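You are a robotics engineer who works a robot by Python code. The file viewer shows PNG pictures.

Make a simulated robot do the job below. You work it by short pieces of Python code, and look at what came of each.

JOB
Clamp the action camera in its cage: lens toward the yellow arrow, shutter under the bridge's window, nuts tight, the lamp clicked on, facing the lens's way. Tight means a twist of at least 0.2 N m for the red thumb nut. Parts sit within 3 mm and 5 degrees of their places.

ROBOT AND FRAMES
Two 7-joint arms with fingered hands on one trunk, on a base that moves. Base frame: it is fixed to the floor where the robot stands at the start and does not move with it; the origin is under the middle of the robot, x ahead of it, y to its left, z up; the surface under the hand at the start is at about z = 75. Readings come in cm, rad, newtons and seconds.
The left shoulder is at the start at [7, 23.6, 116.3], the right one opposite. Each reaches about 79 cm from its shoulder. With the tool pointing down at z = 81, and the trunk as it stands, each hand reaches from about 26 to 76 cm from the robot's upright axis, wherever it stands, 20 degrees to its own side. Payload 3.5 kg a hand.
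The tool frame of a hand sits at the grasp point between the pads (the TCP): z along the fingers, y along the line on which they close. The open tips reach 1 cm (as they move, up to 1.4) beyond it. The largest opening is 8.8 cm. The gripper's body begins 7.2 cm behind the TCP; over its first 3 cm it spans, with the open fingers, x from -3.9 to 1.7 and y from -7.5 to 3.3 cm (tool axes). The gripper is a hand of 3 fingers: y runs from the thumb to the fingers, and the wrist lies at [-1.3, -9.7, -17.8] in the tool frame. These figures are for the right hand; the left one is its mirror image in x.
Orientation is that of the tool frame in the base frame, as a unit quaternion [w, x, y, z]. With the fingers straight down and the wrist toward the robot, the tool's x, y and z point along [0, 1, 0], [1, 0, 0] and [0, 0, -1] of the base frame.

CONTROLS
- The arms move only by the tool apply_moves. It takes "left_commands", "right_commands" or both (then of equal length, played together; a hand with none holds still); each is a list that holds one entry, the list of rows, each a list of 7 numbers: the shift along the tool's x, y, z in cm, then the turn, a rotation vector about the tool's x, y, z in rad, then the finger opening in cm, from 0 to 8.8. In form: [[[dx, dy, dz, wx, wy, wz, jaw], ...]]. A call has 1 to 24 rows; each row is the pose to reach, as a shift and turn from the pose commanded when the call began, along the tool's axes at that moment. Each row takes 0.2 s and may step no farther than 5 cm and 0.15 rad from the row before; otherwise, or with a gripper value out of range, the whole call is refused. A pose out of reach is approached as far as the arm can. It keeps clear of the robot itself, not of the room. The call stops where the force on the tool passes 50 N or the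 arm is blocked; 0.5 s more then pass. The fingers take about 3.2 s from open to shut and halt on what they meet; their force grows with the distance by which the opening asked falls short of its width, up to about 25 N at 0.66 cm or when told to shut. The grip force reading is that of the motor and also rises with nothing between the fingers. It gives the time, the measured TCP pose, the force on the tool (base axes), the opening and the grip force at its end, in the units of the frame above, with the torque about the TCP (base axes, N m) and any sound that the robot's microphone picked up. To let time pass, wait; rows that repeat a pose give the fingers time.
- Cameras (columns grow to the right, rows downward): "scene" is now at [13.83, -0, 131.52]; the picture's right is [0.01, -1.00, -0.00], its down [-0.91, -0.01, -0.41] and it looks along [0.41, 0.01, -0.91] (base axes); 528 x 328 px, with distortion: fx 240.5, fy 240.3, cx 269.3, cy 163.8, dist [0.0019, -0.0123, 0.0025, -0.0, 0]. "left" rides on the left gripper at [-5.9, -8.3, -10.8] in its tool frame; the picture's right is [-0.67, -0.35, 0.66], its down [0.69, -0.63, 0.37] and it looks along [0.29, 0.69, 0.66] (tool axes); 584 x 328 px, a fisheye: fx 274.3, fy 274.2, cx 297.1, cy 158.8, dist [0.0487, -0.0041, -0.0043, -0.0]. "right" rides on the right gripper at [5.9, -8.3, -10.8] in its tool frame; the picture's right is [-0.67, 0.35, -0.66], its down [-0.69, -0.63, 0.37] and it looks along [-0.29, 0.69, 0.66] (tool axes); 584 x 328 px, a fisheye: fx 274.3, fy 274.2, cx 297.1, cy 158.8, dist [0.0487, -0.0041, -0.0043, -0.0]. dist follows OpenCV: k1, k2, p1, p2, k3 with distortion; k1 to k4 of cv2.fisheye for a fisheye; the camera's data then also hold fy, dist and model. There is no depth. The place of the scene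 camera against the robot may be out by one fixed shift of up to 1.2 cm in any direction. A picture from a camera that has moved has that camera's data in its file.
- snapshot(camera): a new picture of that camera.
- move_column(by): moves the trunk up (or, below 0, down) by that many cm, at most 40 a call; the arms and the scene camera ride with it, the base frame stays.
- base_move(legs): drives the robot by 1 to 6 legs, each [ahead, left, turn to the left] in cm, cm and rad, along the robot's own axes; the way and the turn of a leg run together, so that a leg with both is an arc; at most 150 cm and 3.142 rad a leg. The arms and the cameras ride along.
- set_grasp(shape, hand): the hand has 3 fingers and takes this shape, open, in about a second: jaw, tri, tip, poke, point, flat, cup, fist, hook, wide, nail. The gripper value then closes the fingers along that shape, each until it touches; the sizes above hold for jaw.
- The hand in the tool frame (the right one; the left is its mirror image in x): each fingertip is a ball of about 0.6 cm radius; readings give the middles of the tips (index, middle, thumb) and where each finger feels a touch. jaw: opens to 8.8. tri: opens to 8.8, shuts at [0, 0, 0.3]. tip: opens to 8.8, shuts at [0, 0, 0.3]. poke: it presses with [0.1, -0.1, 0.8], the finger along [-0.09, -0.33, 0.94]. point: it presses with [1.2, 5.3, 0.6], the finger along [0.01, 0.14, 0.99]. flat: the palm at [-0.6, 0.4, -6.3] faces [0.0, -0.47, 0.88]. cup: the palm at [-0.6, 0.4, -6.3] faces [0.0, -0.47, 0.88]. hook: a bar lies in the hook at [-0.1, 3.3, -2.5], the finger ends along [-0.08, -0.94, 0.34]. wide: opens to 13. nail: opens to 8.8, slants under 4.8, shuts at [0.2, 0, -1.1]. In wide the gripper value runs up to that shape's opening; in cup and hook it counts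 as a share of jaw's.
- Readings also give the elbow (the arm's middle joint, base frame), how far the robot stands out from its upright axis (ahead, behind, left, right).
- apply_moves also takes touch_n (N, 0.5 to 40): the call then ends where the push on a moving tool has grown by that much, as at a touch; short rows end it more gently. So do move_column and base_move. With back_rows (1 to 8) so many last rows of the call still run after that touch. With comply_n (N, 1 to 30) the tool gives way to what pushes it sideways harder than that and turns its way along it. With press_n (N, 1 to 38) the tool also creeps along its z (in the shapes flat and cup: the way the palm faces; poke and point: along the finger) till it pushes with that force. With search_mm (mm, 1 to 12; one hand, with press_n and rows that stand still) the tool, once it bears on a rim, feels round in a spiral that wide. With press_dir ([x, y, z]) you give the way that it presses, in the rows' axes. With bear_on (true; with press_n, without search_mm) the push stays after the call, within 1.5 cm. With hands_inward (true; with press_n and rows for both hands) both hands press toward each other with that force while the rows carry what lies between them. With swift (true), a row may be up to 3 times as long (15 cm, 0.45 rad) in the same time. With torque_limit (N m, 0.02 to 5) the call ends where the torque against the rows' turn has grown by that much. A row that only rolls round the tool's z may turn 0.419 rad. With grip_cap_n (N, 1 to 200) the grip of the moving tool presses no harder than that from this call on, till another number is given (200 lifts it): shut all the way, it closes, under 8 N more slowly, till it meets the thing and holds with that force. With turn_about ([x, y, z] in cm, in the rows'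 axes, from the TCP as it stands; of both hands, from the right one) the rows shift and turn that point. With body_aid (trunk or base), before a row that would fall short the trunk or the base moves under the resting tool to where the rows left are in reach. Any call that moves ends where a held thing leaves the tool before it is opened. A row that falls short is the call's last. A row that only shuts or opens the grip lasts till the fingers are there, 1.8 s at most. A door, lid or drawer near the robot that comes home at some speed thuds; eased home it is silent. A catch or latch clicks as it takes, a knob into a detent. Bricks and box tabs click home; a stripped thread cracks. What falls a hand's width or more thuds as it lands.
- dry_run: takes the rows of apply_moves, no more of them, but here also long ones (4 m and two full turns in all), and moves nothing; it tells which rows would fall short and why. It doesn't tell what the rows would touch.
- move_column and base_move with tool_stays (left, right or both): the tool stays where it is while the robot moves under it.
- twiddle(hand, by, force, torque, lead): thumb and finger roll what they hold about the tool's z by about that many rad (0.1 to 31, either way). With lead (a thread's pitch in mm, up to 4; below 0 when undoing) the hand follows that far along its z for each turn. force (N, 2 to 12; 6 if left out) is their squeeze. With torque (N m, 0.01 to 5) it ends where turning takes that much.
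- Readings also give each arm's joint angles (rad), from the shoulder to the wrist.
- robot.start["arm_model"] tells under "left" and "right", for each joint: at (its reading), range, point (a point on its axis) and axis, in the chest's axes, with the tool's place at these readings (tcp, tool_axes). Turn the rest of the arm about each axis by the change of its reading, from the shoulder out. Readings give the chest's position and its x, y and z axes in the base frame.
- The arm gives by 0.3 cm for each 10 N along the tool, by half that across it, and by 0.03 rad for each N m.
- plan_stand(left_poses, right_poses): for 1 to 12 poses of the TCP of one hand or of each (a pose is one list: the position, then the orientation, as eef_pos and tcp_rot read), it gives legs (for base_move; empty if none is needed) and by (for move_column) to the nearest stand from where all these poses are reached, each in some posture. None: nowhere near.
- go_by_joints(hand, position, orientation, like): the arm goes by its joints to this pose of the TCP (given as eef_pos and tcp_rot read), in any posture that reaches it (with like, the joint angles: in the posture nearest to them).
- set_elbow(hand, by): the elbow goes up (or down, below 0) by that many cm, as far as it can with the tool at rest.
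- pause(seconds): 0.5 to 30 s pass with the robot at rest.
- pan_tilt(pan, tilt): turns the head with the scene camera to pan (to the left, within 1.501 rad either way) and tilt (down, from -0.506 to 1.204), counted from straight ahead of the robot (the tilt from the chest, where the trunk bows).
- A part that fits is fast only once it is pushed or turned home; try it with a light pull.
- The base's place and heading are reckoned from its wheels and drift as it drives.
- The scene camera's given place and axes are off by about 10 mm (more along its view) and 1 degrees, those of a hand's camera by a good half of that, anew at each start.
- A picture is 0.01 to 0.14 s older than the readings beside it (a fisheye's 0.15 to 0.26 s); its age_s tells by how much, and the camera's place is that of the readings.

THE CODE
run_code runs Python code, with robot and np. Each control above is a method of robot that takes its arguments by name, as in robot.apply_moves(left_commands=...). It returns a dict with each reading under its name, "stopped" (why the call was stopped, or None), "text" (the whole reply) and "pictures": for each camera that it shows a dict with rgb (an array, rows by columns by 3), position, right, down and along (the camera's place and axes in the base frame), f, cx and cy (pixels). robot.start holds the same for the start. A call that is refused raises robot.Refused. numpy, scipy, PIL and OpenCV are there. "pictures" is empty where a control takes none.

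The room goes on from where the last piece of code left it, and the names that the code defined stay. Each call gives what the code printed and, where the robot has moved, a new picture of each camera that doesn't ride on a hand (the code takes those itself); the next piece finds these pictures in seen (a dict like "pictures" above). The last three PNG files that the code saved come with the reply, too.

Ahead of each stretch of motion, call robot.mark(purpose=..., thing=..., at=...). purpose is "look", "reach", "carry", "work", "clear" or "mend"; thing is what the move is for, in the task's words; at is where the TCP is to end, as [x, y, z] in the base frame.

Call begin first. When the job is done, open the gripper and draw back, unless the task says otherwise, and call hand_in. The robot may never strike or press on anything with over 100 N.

Request:
begin()

```text
The code runs in /workdir/runs/start0.
time: 0.0
left_eef_pos: [54.74, 11.15, 104.92]
left_tcp_rot: [0.0, 0.707, 0.707, -0.001]
left_ft_force: [0.3, -0.1, -0.5]
left_ft_torque: [0.01, -0.04, 0.06]
left_opening: 8.76
left_finger_force: 0.1
left_shape: jaw
left_fingertips: [[-0.54, 5.0, 0.28], [0.93, 5.05, 0.32], [-0.01, -4.96, 0.12]]
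left_joint angles: [1.286, 0.749, -0.696, 1.857, 1.597, -2.185, 1.82]
left_elbow: [34.15, 36.35, 110.58]
right_eef_pos: [44.25, -34.52, 109.16]
right_tcp_rot: [-0.001, 0.707, 0.707, 0.0]
right_ft_force: [-1.0, 0.8, 0.1]
right_ft_torque: [0.02, 0.02, 0.03]
right_opening: 8.75
right_finger_force: 0.0
right_shape: jaw
right_fingertips: [[0.56, 4.94, 0.11], [-0.89, 5.0, 0.3], [0.04, -4.98, 0.08]]
right_joint angles: [0.585, 1.635, -0.049, 2.162, 1.899, -1.634, 1.265]
right_elbow: [12.82, -53.06, 118.88]
trunk travel left (down, up): [-23.3, 22.2]
robot x, y, heading: [0.2, -0.24, -0.003]
stands out: [61.1, 23.0, 43.2, 59.9]
chest position: [1.26, -0.19, 115.59]
chest axes: [[0.9911, 0.0001, -0.1333], [0.0, 1.0, 0.0009], [0.1333, -0.0009, 0.9911]]
head pan, tilt: [0.014, 1.012]
at 0 s; pictures: scene
```

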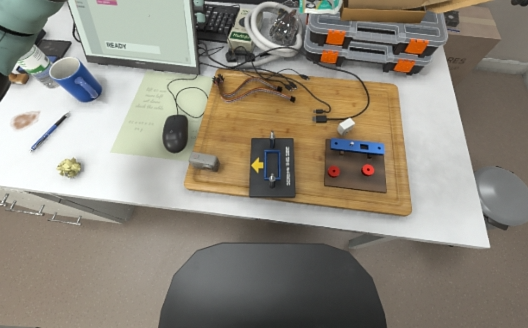

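```python
from PIL import Image
import cv2
print(robot.start.keys())
print(robot.start['text'])
p=robot.start['pictures']['scene']
print({k:v for k,v in p.items() if k!='rgb'})
def crop(p,box,s,name):
    im=Image.fromarray(np.asarray(p['rgb']).astype(np.uint8)).crop(box)
    im=im.resize((im.width*s,im.height*s),Image.BICUBIC); im.save(name)
crop(p,(175,100,415,220),6,'a.png')
for c in ['left','right']:
    r=robot.snapshot(camera=c)
    q=r['pictures'][c]
    print({k:v for k,v in q.items() if k!='rgb'})
    crop(q,(0,0,584,328),2,c+'.png')
print(robot.start['arm_model'])
```

```text
dict_keys(['stopped', 'text', 'time', 'left_eef_pos', 'left_tcp_rot', 'left_ft_force', 'left_ft_torque', 'left_opening', 'left_finger_force', 'left_shape', 'left_fingertips', 'left_joint angles', 'left_elbow', 'right_eef_pos', 'right_tcp_rot', 'right_ft_force', 'right_ft_torque', 'right_opening', 'right_finger_force', 'right_shape', 'right_fingertips', 'right_joint angles', 'right_elbow', 'trunk travel left (down, up)', 'robot x, y, heading', 'stands out', 'chest position', 'chest axes', 'head pan, tilt', 'pictures', 'arm_model'])
time: 0.0
left_eef_pos: [54.74, 11.15, 104.92]
left_tcp_rot: [0.0, 0.707, 0.707, -0.001]
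left_ft_force: [0.3, -0.1, -0.5]
left_ft_torque: [0.01, -0.04, 0.06]
left_opening: 8.76
left_finger_force: 0.1
left_shape: jaw
left_fingertips: [[-0.54, 5.0, 0.28], [0.93, 5.05, 0.32], [-0.01, -4.96, 0.12]]
left_joint angles: [1.286, 0.749, -0.696, 1.857, 1.597, -2.185, 1.82]
left_elbow: [34.15, 36.35, 110.58]
right_eef_pos: [44.25, -34.52, 109.16]
right_tcp_rot: [-0.001, 0.707, 0.707, 0.0]
right_ft_force: [-1.0, 0.8, 0.1]
right_ft_torque: [0.02, 0.02, 0.03]
right_opening: 8.75
right_finger_force: 0.0
right_shape: jaw
right_fingertips: [[0.56, 4.94, 0.11], [-0.89, 5.0, 0.3], [0.04, -4.98, 0.08]]
right_joint angles: [0.585, 1.635, -0.049, 2.162, 1.899, -1.634, 1.265]
right_elbow: [12.82, -53.06, 118.88]
trunk travel left (down, up): [-23.3, 22.2]
robot x, y, heading: [0.2, -0.24, -0.003]
stands out: [61.1, 23.0, 43.2, 59.9]
chest position: [1.26, -0.19, 115.59]
chest axes: [[0.9911, 0.0001, -0.1333], [0.0, 1.0, 0.0009], [0.1333, -0.0009, 0.9911]]
head pan, tilt: [0.014, 1.012]
{'position': array([ 13.83,  -0.  , 131.52]), 'right': array([ 0.0136, -0.9999, -0.0027]), 'down': array([-0.911 , -0.0113, -0.4123]), 'along': array([ 0.4122,  0.0081, -0.9111]), 'f': 240.5, 'cx': 269.3, 'cy': 163.8, 'fy': 240.3, 'dist': array([ 0.0019, -0.0123,  0.0025, -0.    ,  0.    ]), 'model': 'radial', 'age_s': 0.024}
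{'position': array([ 46.51,   5.17, 115.62]), 'right': array([-0.3498, -0.6686, -0.6562]), 'down': array([-0.63  ,  0.6864, -0.3633]), 'along': array([ 0.6934,  0.2863, -0.6613]), 'f': 274.3, 'cx': 297.1, 'cy': 158.8, 'fy': 274.2, 'dist': array([ 0.0487, -0.0041, -0.0043, -0.    ]), 'model': 'fisheye', 'age_s': 0.222}
{'position': array([ 35.86, -28.74, 119.9 ]), 'right': array([ 0.3492, -0.6696,  0.6555]), 'down': array([-0.6296, -0.6858, -0.3651]), 'along': array([ 0.694 , -0.2852, -0.661 ]), 'f': 274.3, 'cx': 297.1, 'cy': 158.8, 'fy': 274.2, 'dist': array([ 0.0487, -0.0041, -0.0043, -0.    ]), 'model': 'fisheye', 'age_s': 0.186}
{'left': {'at': [1.28596, 0.74875, -0.69586, 1.85686, 1.5975, -2.18533, 1.82038], 'range': [[-1.15192, 2.96706], [-0.40143, 2.56563], [-2.56563, 2.56563], [0.03491, 2.51327], [-2.86234, 2.86234], [-2.86234, 2.86234], [-3.00197, 3.00197]], 'point': [[3.65, 17.41, 0.07], [5.56, 23.72, 1.44], [13.37, 28.14, 0.43], [33.0, 36.29, -0.59], [37.78, 29.23, 3.8], [42.0, 12.64, 13.0], [45.87, 12.63, 9.1]], 'axis': [[0.0008, -0.9556, -0.2947], [0.2782, -0.2828, 0.9179], [-0.8651, -0.489, 0.1116], [0.1419, -0.452, -0.8806], [-0.2174, 0.8537, -0.4732], [-0.948, 0.2136, -0.2361], [-0.7043, 0.0008, 0.7099]], 'slides': [False, False, False, False, False, False, False], 'tcp': [54.0, 11.35, -3.3], 'tool_axes': [[0.0001, 1.0, -0.001], [0.9908, 0.0001, 0.1352], [0.1352, -0.001, -0.9908]]}, 'right': {'at': [0.58434, 1.63555, -0.04835, 2.16334, 1.89805, -1.63398, 1.26501], 'range': [[-1.15192, 2.96706], [-0.40143, 2.56563], [-2.56563, 2.56563], [0.03491, 2.51327], [-2.86234, 2.86234], [-2.86234, 2.86234], [-3.00197, 3.00197]], 'point': [[3.65, -17.2, 0.1], [4.74, -23.84, 0.43], [5.9, -32.75, 1.36], [11.08, -53.07, 4.93], [18.62, -48.9, 9.15], [31.06, -35.58, 15.9],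 [34.93, -35.58, 11.99]], 'axis': [[-0.001, -0.9551, 0.2964], [-0.8326, -0.1634, -0.5293], [0.1282, -0.9864, 0.1029], [-0.498, 0.0257, 0.8668], [0.6399, 0.6855, 0.3473], [0.9386, -0.2609, 0.2258], [0.7036, -0.001, -0.7106]], 'slides': [False, False, False, False, False, False, False], 'tcp': [43.05, -34.33, -0.43], 'tool_axes': [[0.0005, 1.0, -0.0009], [0.9909, -0.0004, 0.1343], [0.1343, -0.0009, -0.9909]]}}
at 0 s; pictures: a.png, left.png, right.png
```

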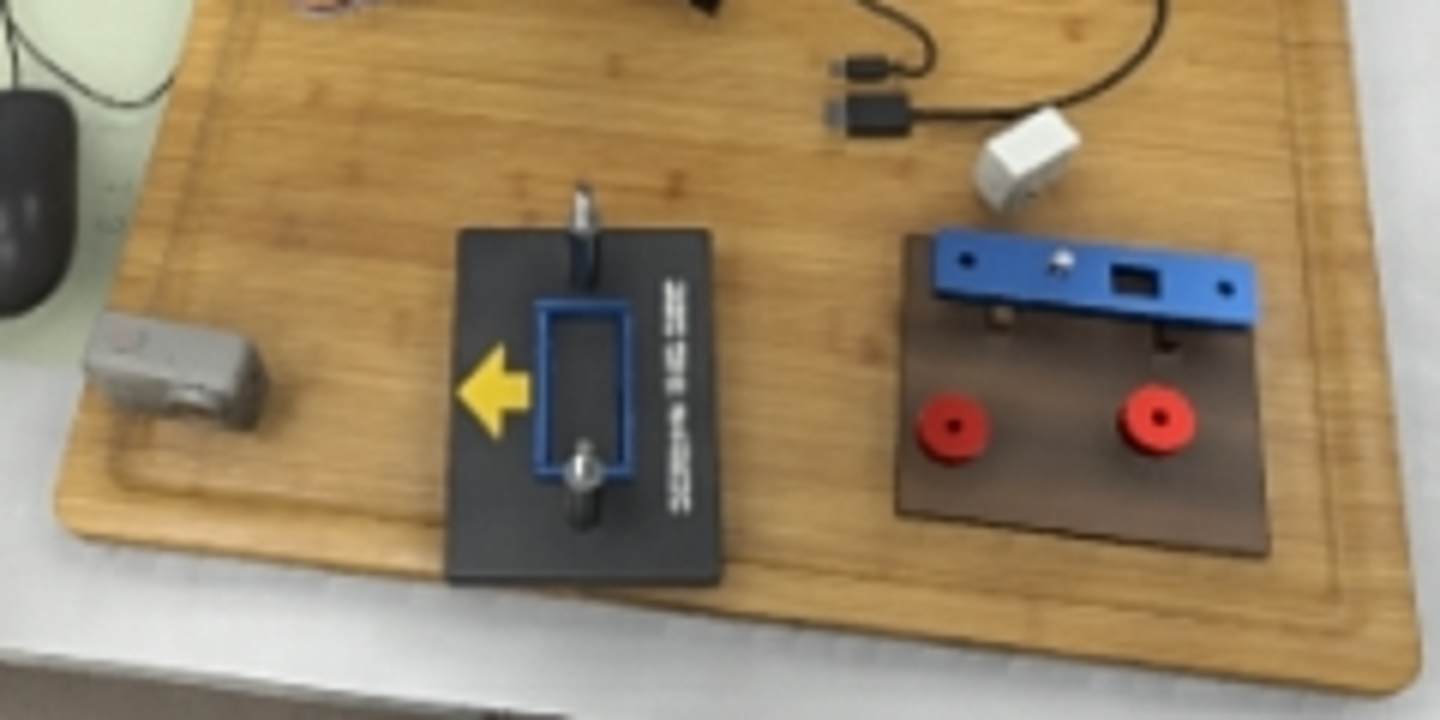

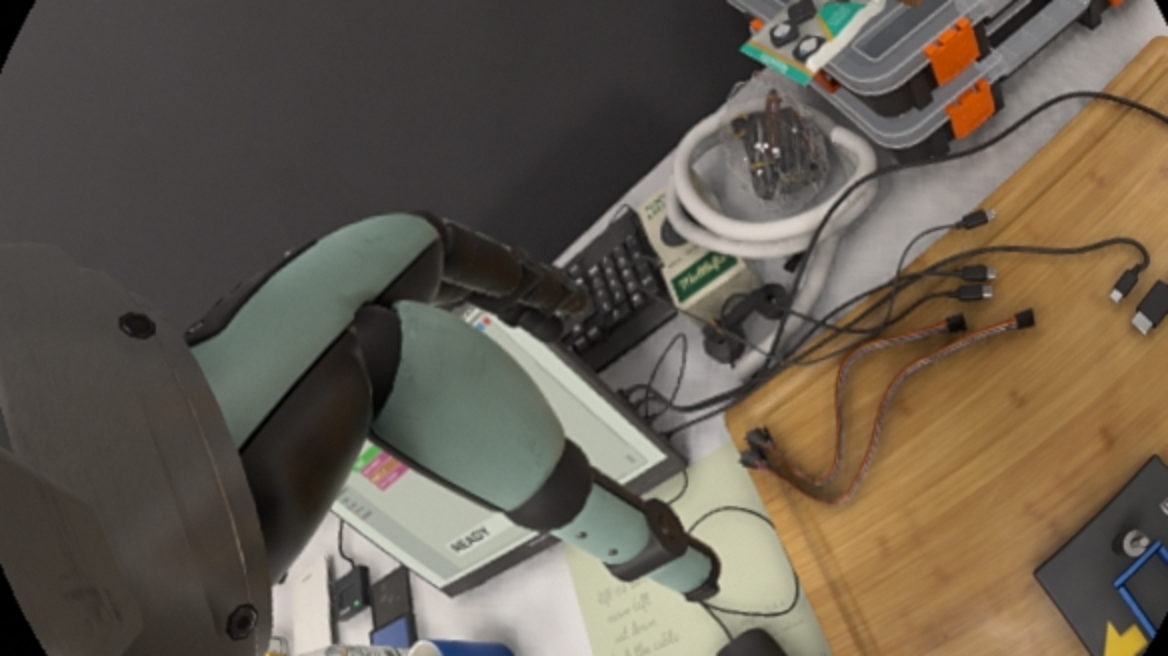

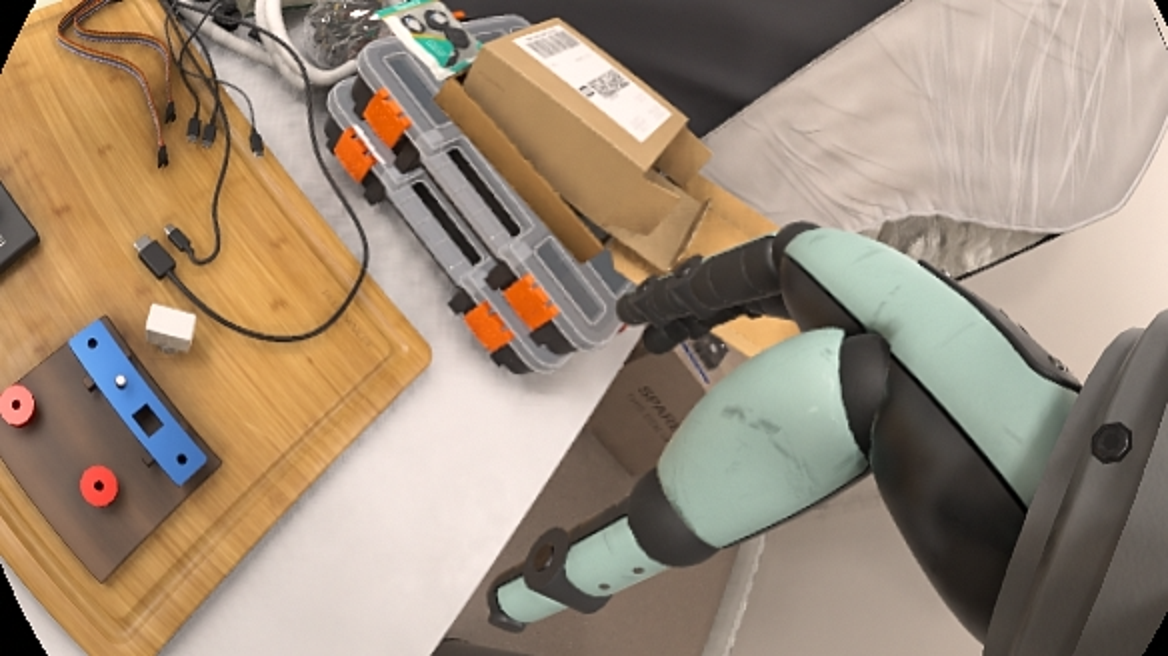

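```python
from scipy.spatial.transform import Rotation as Rot
from PIL import ImageDraw
np.set_printoptions(precision=3,suppress=True,linewidth=160)
def camR(p): 
    M=np.array([p['right'],p['down'],p['along']]).T
    u,s,vt=np.linalg.svd(M); return u@vt
def K(p): return np.array([[p['f'],0,p['cx']],[0,p['fy'],p['cy']],[0,0,1.]])
def ray(p,uv):
    a=np.array(uv,float).reshape(-1,1,2)
    if p['model']=='fisheye': n=cv2.fisheye.undistortPoints(a,K(p),np.array(p['dist'],float))
    else: n=cv2.undistortPoints(a,K(p),np.array(p['dist'],float))
    n=n.reshape(-1,2); d=np.c_[n,np.ones(len(n))]@camR(p).T
    d/=np.linalg.norm(d,axis=1)[:,None]
    return d if np.ndim(uv)>1 else d[0]
def proj(p,X):
    Y=(np.array(X,float).reshape(-1,3)-p['position'])@camR(p)
    if p['model']=='fisheye':
        r=np.hypot(Y[:,0],Y[:,1]); th=np.arctan2(r,Y[:,2]); k=p['dist']
        td=th*(1+k[0]*th**2+k[1]*th**4+k[2]*th**6+k[3]*th**8); s=td/np.maximum(r,1e-9)
        x=Y[:,0]*s;y=Y[:,1]*s
    else:
        a=Y[:,0]/Y[:,2];b=Y[:,1]/Y[:,2];r2=a*a+b*b;k1,k2,p1,p2,k3=p['dist']
        g=1+k1*r2+k2*r2**2+k3*r2**3
        x=a*g+2*p1*a*b+p2*(r2+2*a*a); y=b*g+p1*(r2+2*b*b)+2*p2*a*b
    o=np.c_[p['f']*x+p['cx'],p['fy']*y+p['cy']]
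    return o if np.ndim(X)>1 else o[0]
def onz(p,uv,z):
    d=ray(p,uv); 
    if d.ndim==1: return p['position']+d*(z-p['position'][2])/d[2]
    return p['position']+d*((z-p['position'][2])/d[:,2])[:,None]
def tri(obs):
    A=np.zeros((3,3));b=np.zeros(3)
    for p,uv in obs:
        d=ray(p,uv);M=np.eye(3)-np.outer(d,d);A+=M;b+=M@p['position']
    X=np.linalg.solve(A,b)
    return X,[np.round(proj(p,X)-uv,1) for p,uv in obs]
def snap(c,n=4):
    ps=[robot.snapshot(camera=c)['pictures'][c] for i in range(n)]
    q=dict(ps[-1]); q['rgb']=np.mean([np.asarray(x['rgb'],float) for x in ps],0); return q
def crop(p,box,s,name,pts=None,grid=10,gamma=1.0):
    a=np.clip(np.asarray(p['rgb'],float)/255,0,1)**gamma*255
    im=Image.fromarray(a.round().astype(np.uint8)).crop(box)
    im=im.resize((int(im.width*s),int(im.height*s)),Image.LANCZOS); d=ImageDraw.Draw(im)
    if grid:
        for u in range((box[0]//grid+1)*grid,box[2],grid):
            x=(u-box[0]+.5)*s; d.line([x,0,x,8],fill=(255,0,255)); d.text((x+2,8),str(u),fill=(255,0,255))
        for v in range((box[1]//grid+1)*grid,box[3],grid):
            y=(v-box[1]+.5)*s; d.line([0,y,8,y],fill=(255,0,255)); d.text((10,y-5),str(v),fill=(255,0,255))
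    if pts is not None:
        for u,v in np.array(pts).reshape(-1,2):
            x=(u-box[0]+.5)*s;y=(v-box[1]+.5)*s; d.ellipse([x-1.5,y-1.5,x+1.5,y+1.5],fill=(0,255,0))
    if name: im.save(name)
    return im
def cpx(box,s,xy): return np.array(xy,float)/s-.5+np.array(box[:2])
S0=snap('scene',8);L0=snap('left',6);R0=snap('right',6)
crop(S0,(180,125,310,205),11,'a.png',gamma=.8)
crop(S0,(310,105,400,200),11,'b.png',gamma=.8)
crop(R0,(0,140,130,300),7,'c.png',gamma=.9)
print(robot.snapshot(camera='scene')['text'])
```

```text
taken
at 0 s; pictures: a.png, b.png, c.png
```

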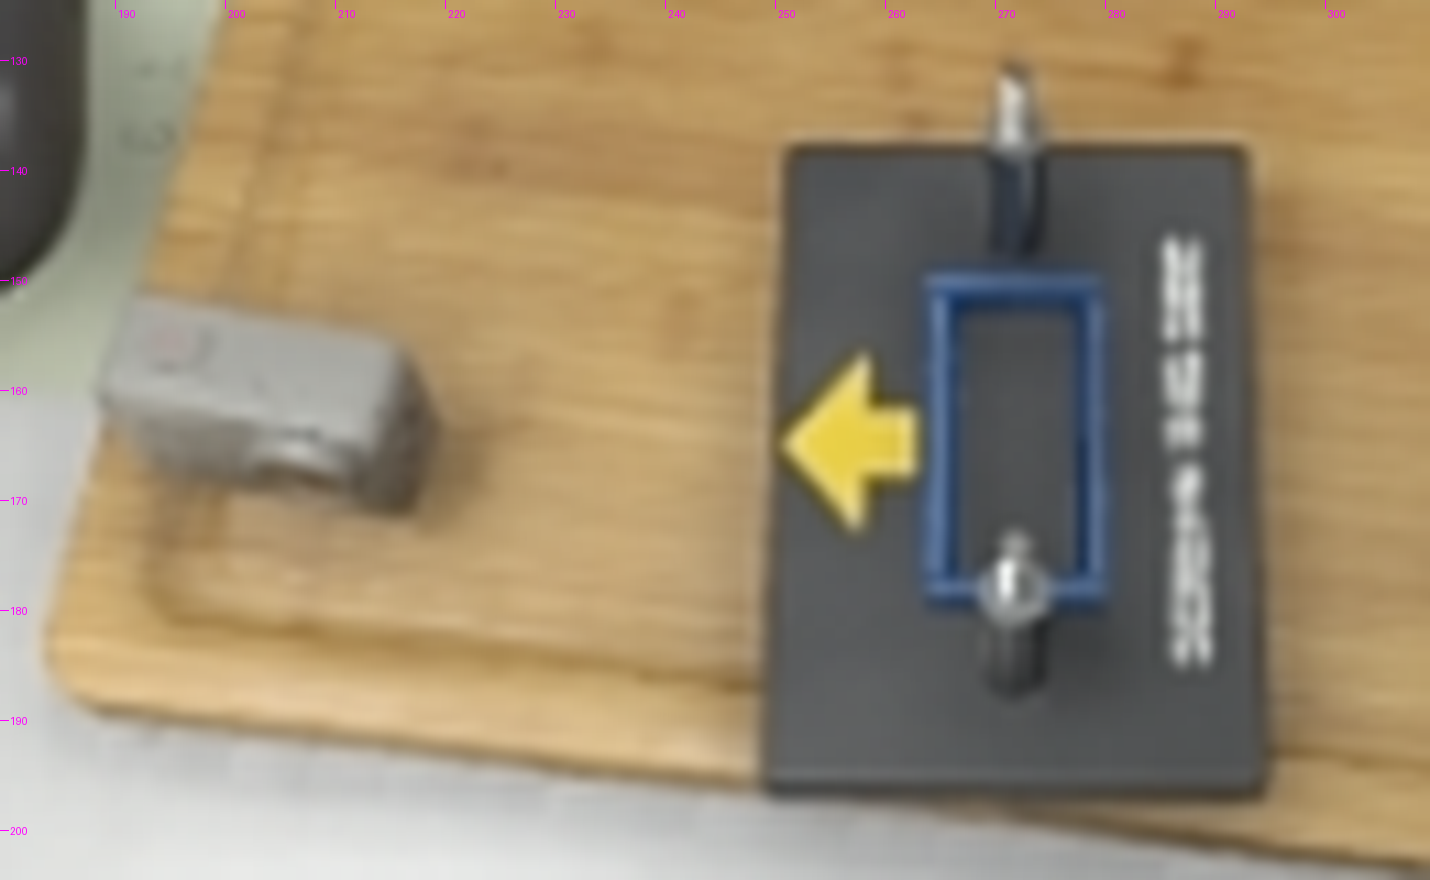

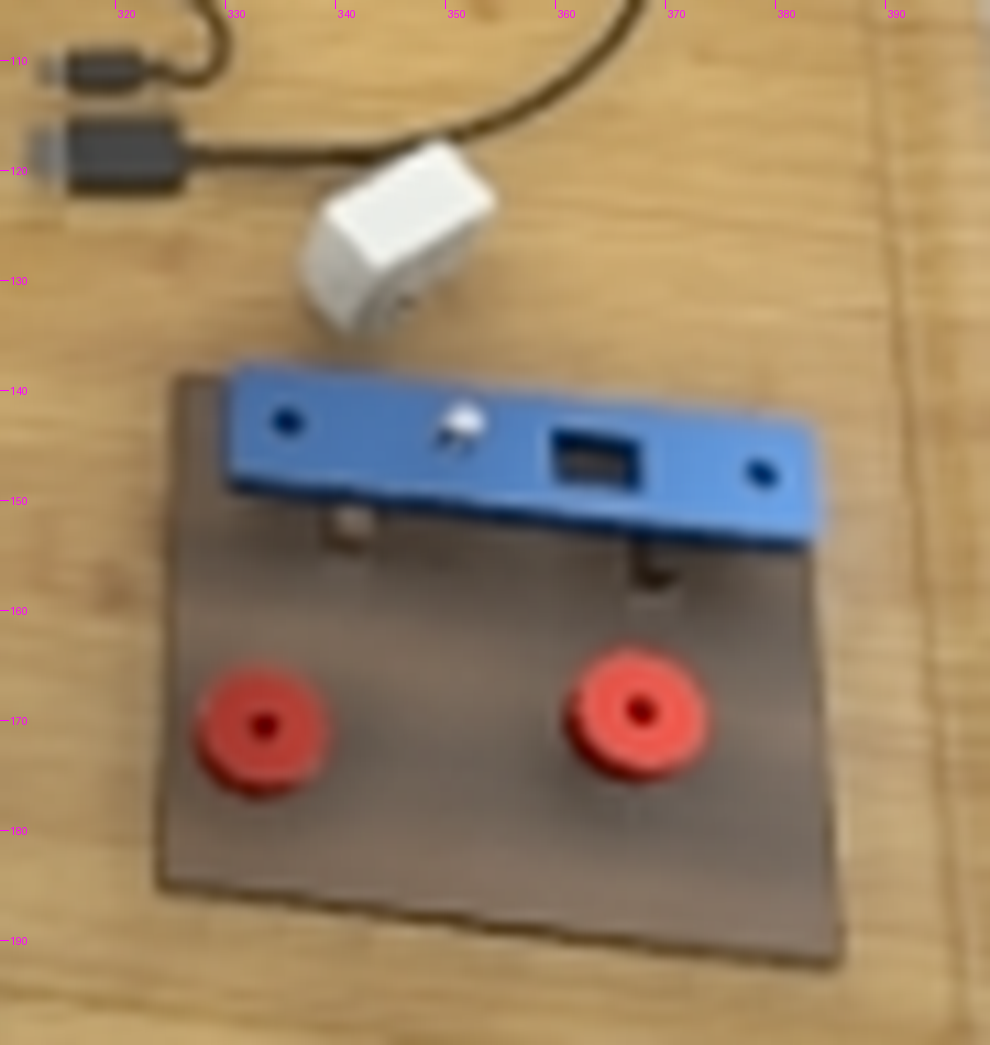

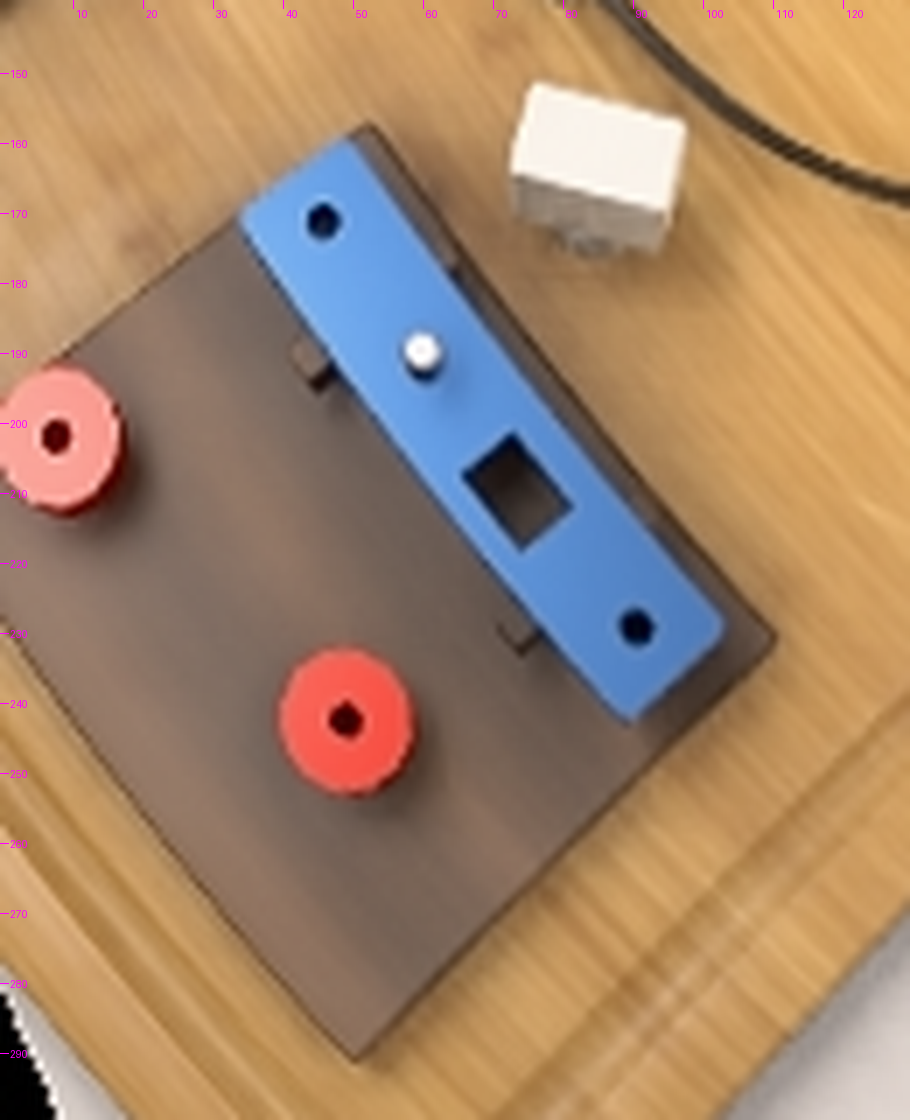

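```python
bS=(310,105,400,200);bR=(0,140,130,300)
F={'holeA':((288,421),(323,220)),'holeB':((762,473),(636,627)),'stud':((464,419),(422,352)),
'nut1':((264,725),(56,436)),'nut2':((642,710),(346,719)),
'trayNR':((843,962),(357,1060)),'trayFL':((174,376),(370,122)),
'lampT1':((441,139),(686,121)),'lampT2':((499,203),(671,208)),'lampT3':((379,268),(510,172)),'lampT4':((322,207),(533,82)),
'brFL':((236,364),(347,135)),'brNL':((229,476),(238,217)),'brNR':((825,539),(630,723)),'brFR':((815,425),(726,629))}
for k,(a,b) in F.items():
    print(k,*tri([(S0,cpx(bS,11,a)),(R0,cpx(bR,7,b))]))
crop(L0,(500,215,584,328),9,'a.png',gamma=.7)
crop(S0,(0,0,528,328),3,'b.png',grid=20)
crop(R0,(0,0,300,200),5,'c.png',grid=20)
```

```text
holeA [ 42.111 -15.552  80.999] [array([0.8, 1.2]), array([ 0.6, -2.6])]
holeB [ 40.775 -25.307  81.62 ] [array([0.6, 0.7]), array([ 0.2, -1.7])]
stud [ 41.654 -19.01   82.013] [array([0.8, 1.2]), array([ 0.5, -2.6])]
nut1 [ 35.455 -14.571  80.006] [array([0.6, 0.8]), array([ 0.3, -1.7])]
nut2 [ 35.796 -22.326  80.503] [array([0.3, 0.4]), array([ 0.1, -0.9])]
trayNR [ 30.976 -26.175  78.963] [array([-0.2, -0.1]), array([0. , 0.4])]
trayFL [ 44.63  -13.82   78.495] [array([0.8, 1.3]), array([ 0.7, -2.7])]
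lampT1 [ 48.528 -19.322  82.29 ] [array([0.9, 1.6]), array([ 0.8, -3.2])]
lampT2 [ 47.024 -20.409  82.181] [array([0.7, 1.2]), array([ 0.6, -2.6])]
lampT3 [ 45.317 -17.648  82.021] [array([0.9, 1.5]), array([ 0.7, -3.2])]
lampT4 [ 46.908 -16.587  81.953] [array([0.9, 1.6]), array([ 0.9, -3.3])]
brFL [ 43.59  -14.578  80.889] [array([0.7, 1.2]), array([ 0.6, -2.5])]
brNL [ 40.931 -14.23   80.665] [array([0.7, 1.2]), array([ 0.5, -2.5])]
brNR [ 39.327 -26.371  81.534] [array([0.4, 0.5]), array([ 0.1, -1.1])]
brFR [ 41.874 -26.578  81.77 ] [array([0.6, 0.7]), array([ 0.2, -1.7])]
at 0 s; pictures: a.png, b.png, c.png
```

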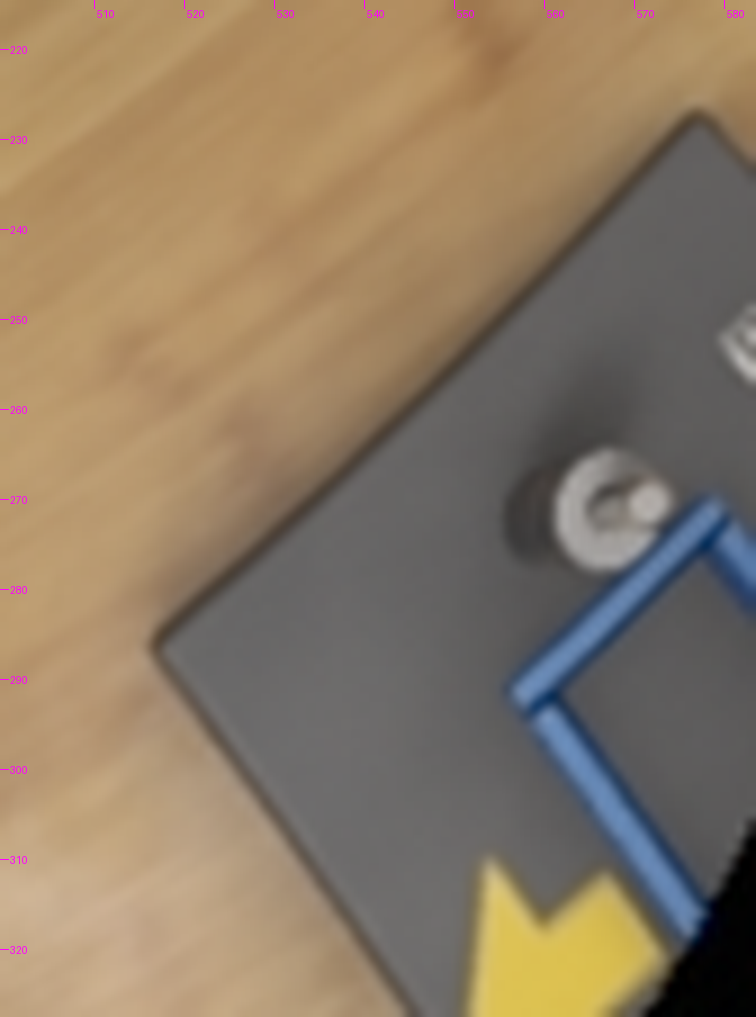

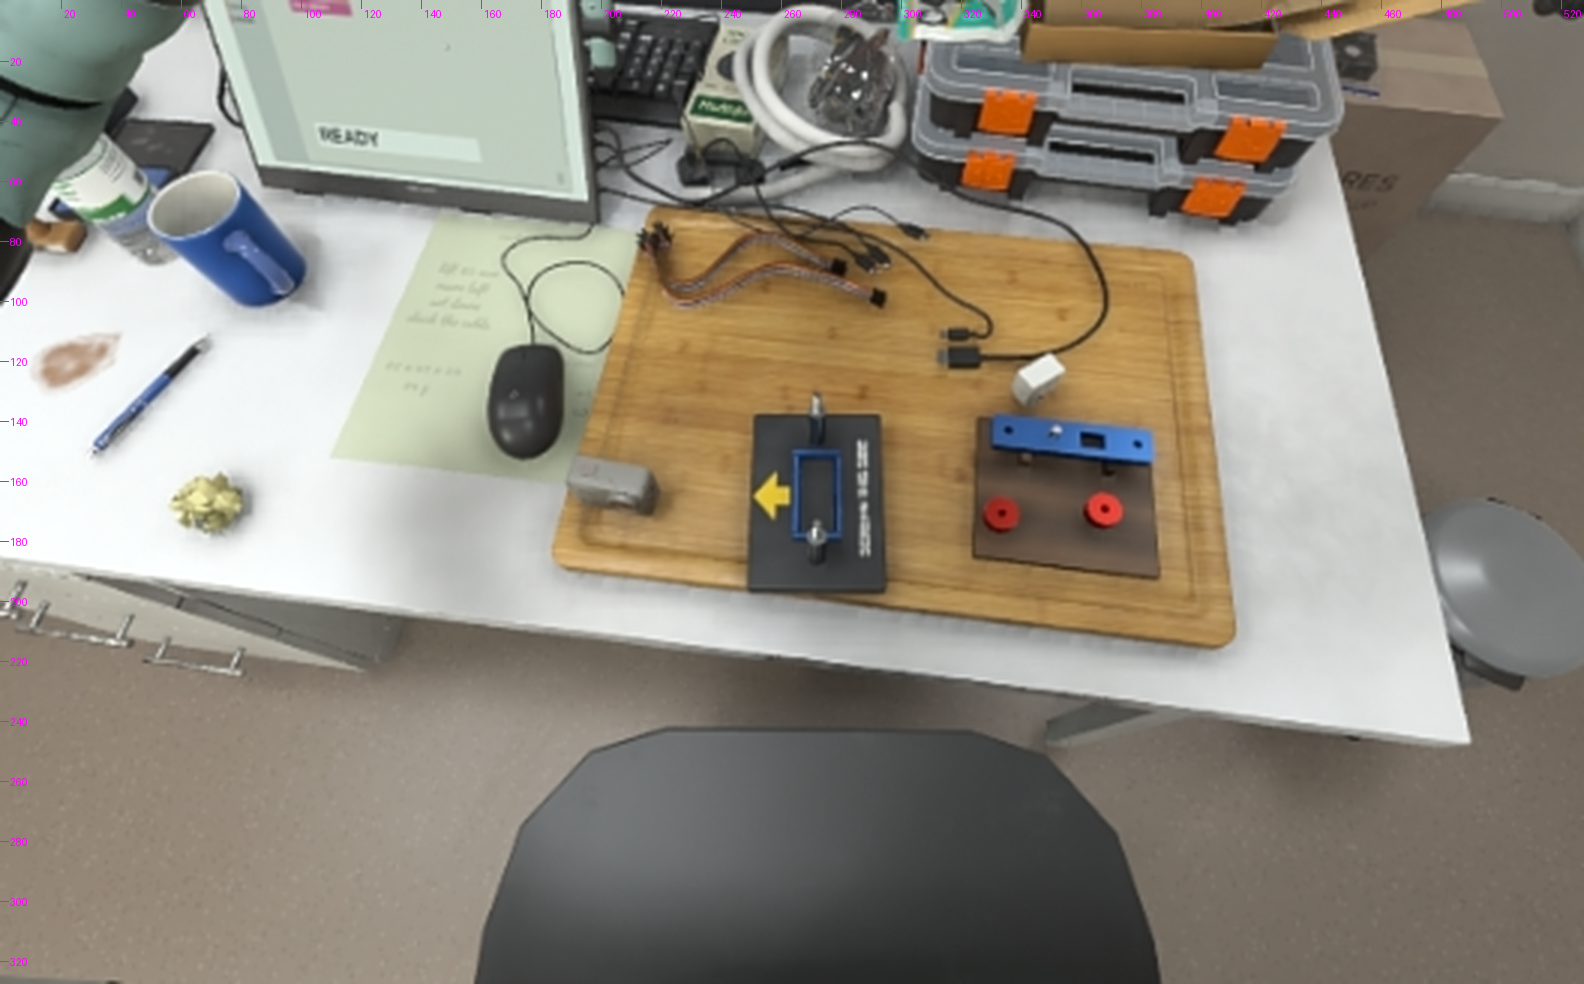

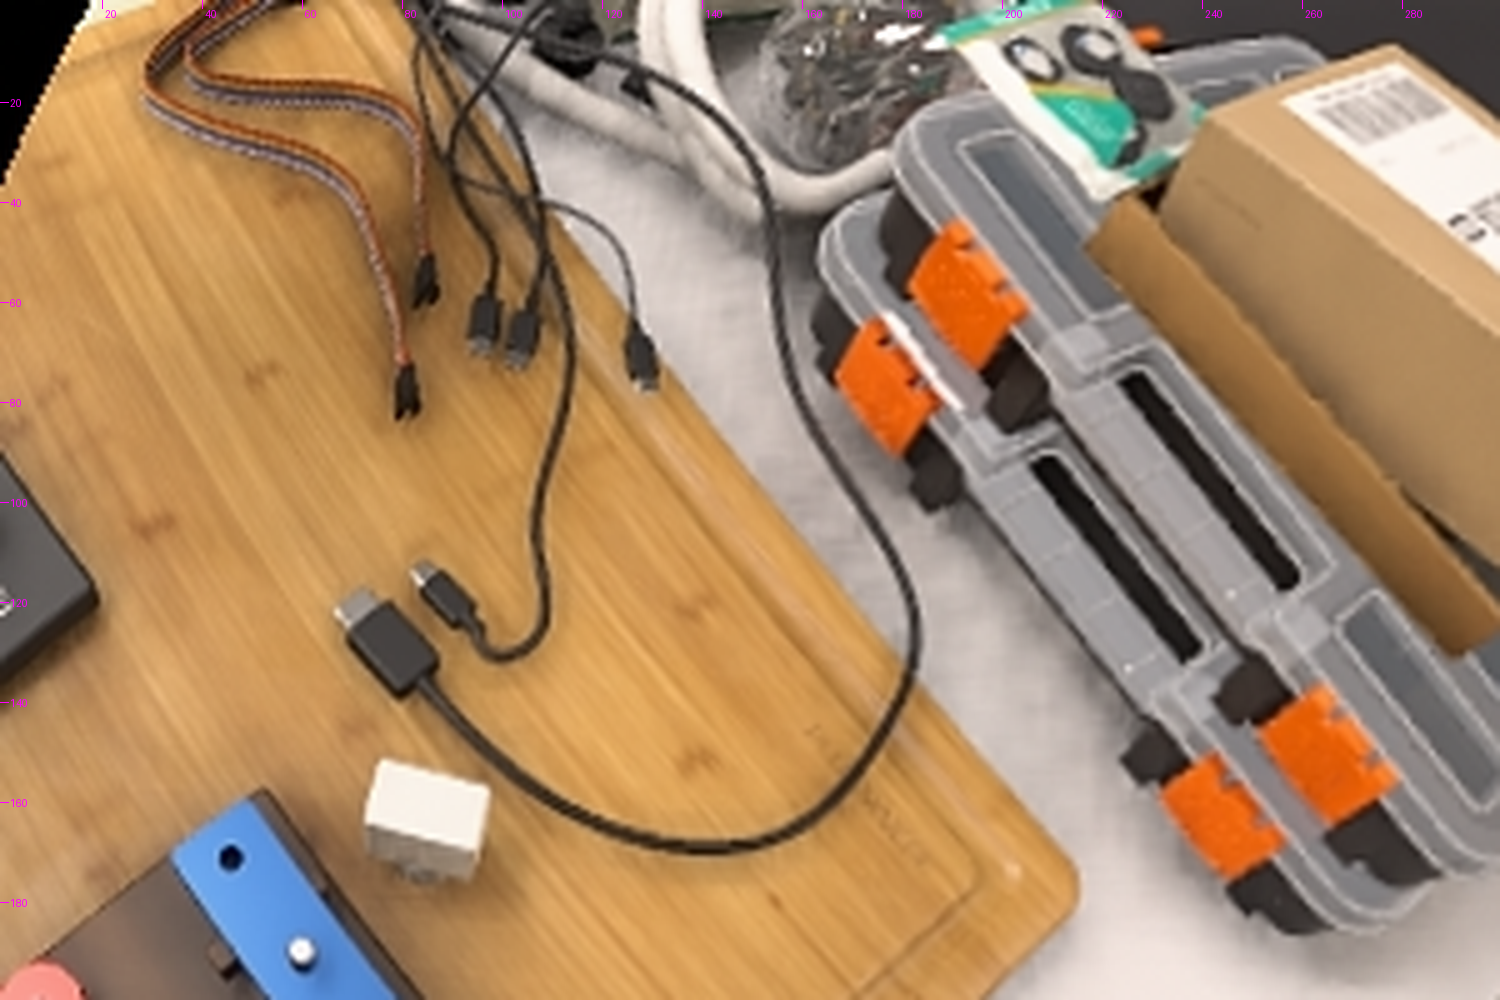

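```python
def ortho(p,z,xr,yr,res=0.05):
    xs=np.arange(xr[1],xr[0],-res); ys=np.arange(yr[1],yr[0],-res)
    X,Y=np.meshgrid(xs,ys,indexing='ij'); uv=proj(p,np.c_[X.ravel(),Y.ravel(),np.full(X.size,z)]).astype(np.float32)
    return cv2.remap(np.asarray(p['rgb'],np.float32),uv[:,0].reshape(X.shape),uv[:,1].reshape(X.shape),cv2.INTER_CUBIC)
def sv(a,n): Image.fromarray(np.clip(a,0,255).astype(np.uint8)).save(n)
def q2R(q): return Rot.from_quat([q[1],q[2],q[3],q[0]]).as_matrix()
def R2q(R):
    q=Rot.from_matrix(R).as_quat(); return [float(q[3]),float(q[0]),float(q[1]),float(q[2])]
st=robot.start
print(st['left_eef_pos'],st['left_tcp_rot'],st['left_fingertips'])
o=[ortho(p,76,(28,70),(-34,20),0.08) for p in (S0,L0,R0)]
sv(np.vstack([np.hstack([o[0],o[1]]),np.hstack([o[2],(o[0]+o[1]+o[2])/3])]),'a.png')
for h,p,n in (('left',L0,'b.png'),('right',R0,'c.png')):
    R=q2R(st[h+'_tcp_rot']);T=np.array(st[h+'_eef_pos'])
    tips=T+np.array(st[h+'_fingertips'])@R.T
    print(h,(p['position']-T)@R, R.T@camR(p))
    crop(p,(200,100,400,328),5,n,pts=proj(p,np.vstack([tips,T])),gamma=.7)
```

```text
[54.74, 11.15, 104.92] [0.0, 0.707, 0.707, -0.001] [[-0.54, 5.0, 0.28], [0.93, 5.05, 0.32], [-0.01, -4.96, 0.12]]
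left [ -5.995  -8.245 -10.68 ] [[-0.668  0.687  0.287]
 [-0.349 -0.629  0.694]
 [ 0.658  0.363  0.66 ]]
right [  5.795  -8.405 -10.72 ] [[-0.669 -0.686 -0.286]
 [ 0.348 -0.629  0.695]
 [-0.657  0.365  0.66 ]]
at 0 s; pictures: a.png, b.png, c.png
```

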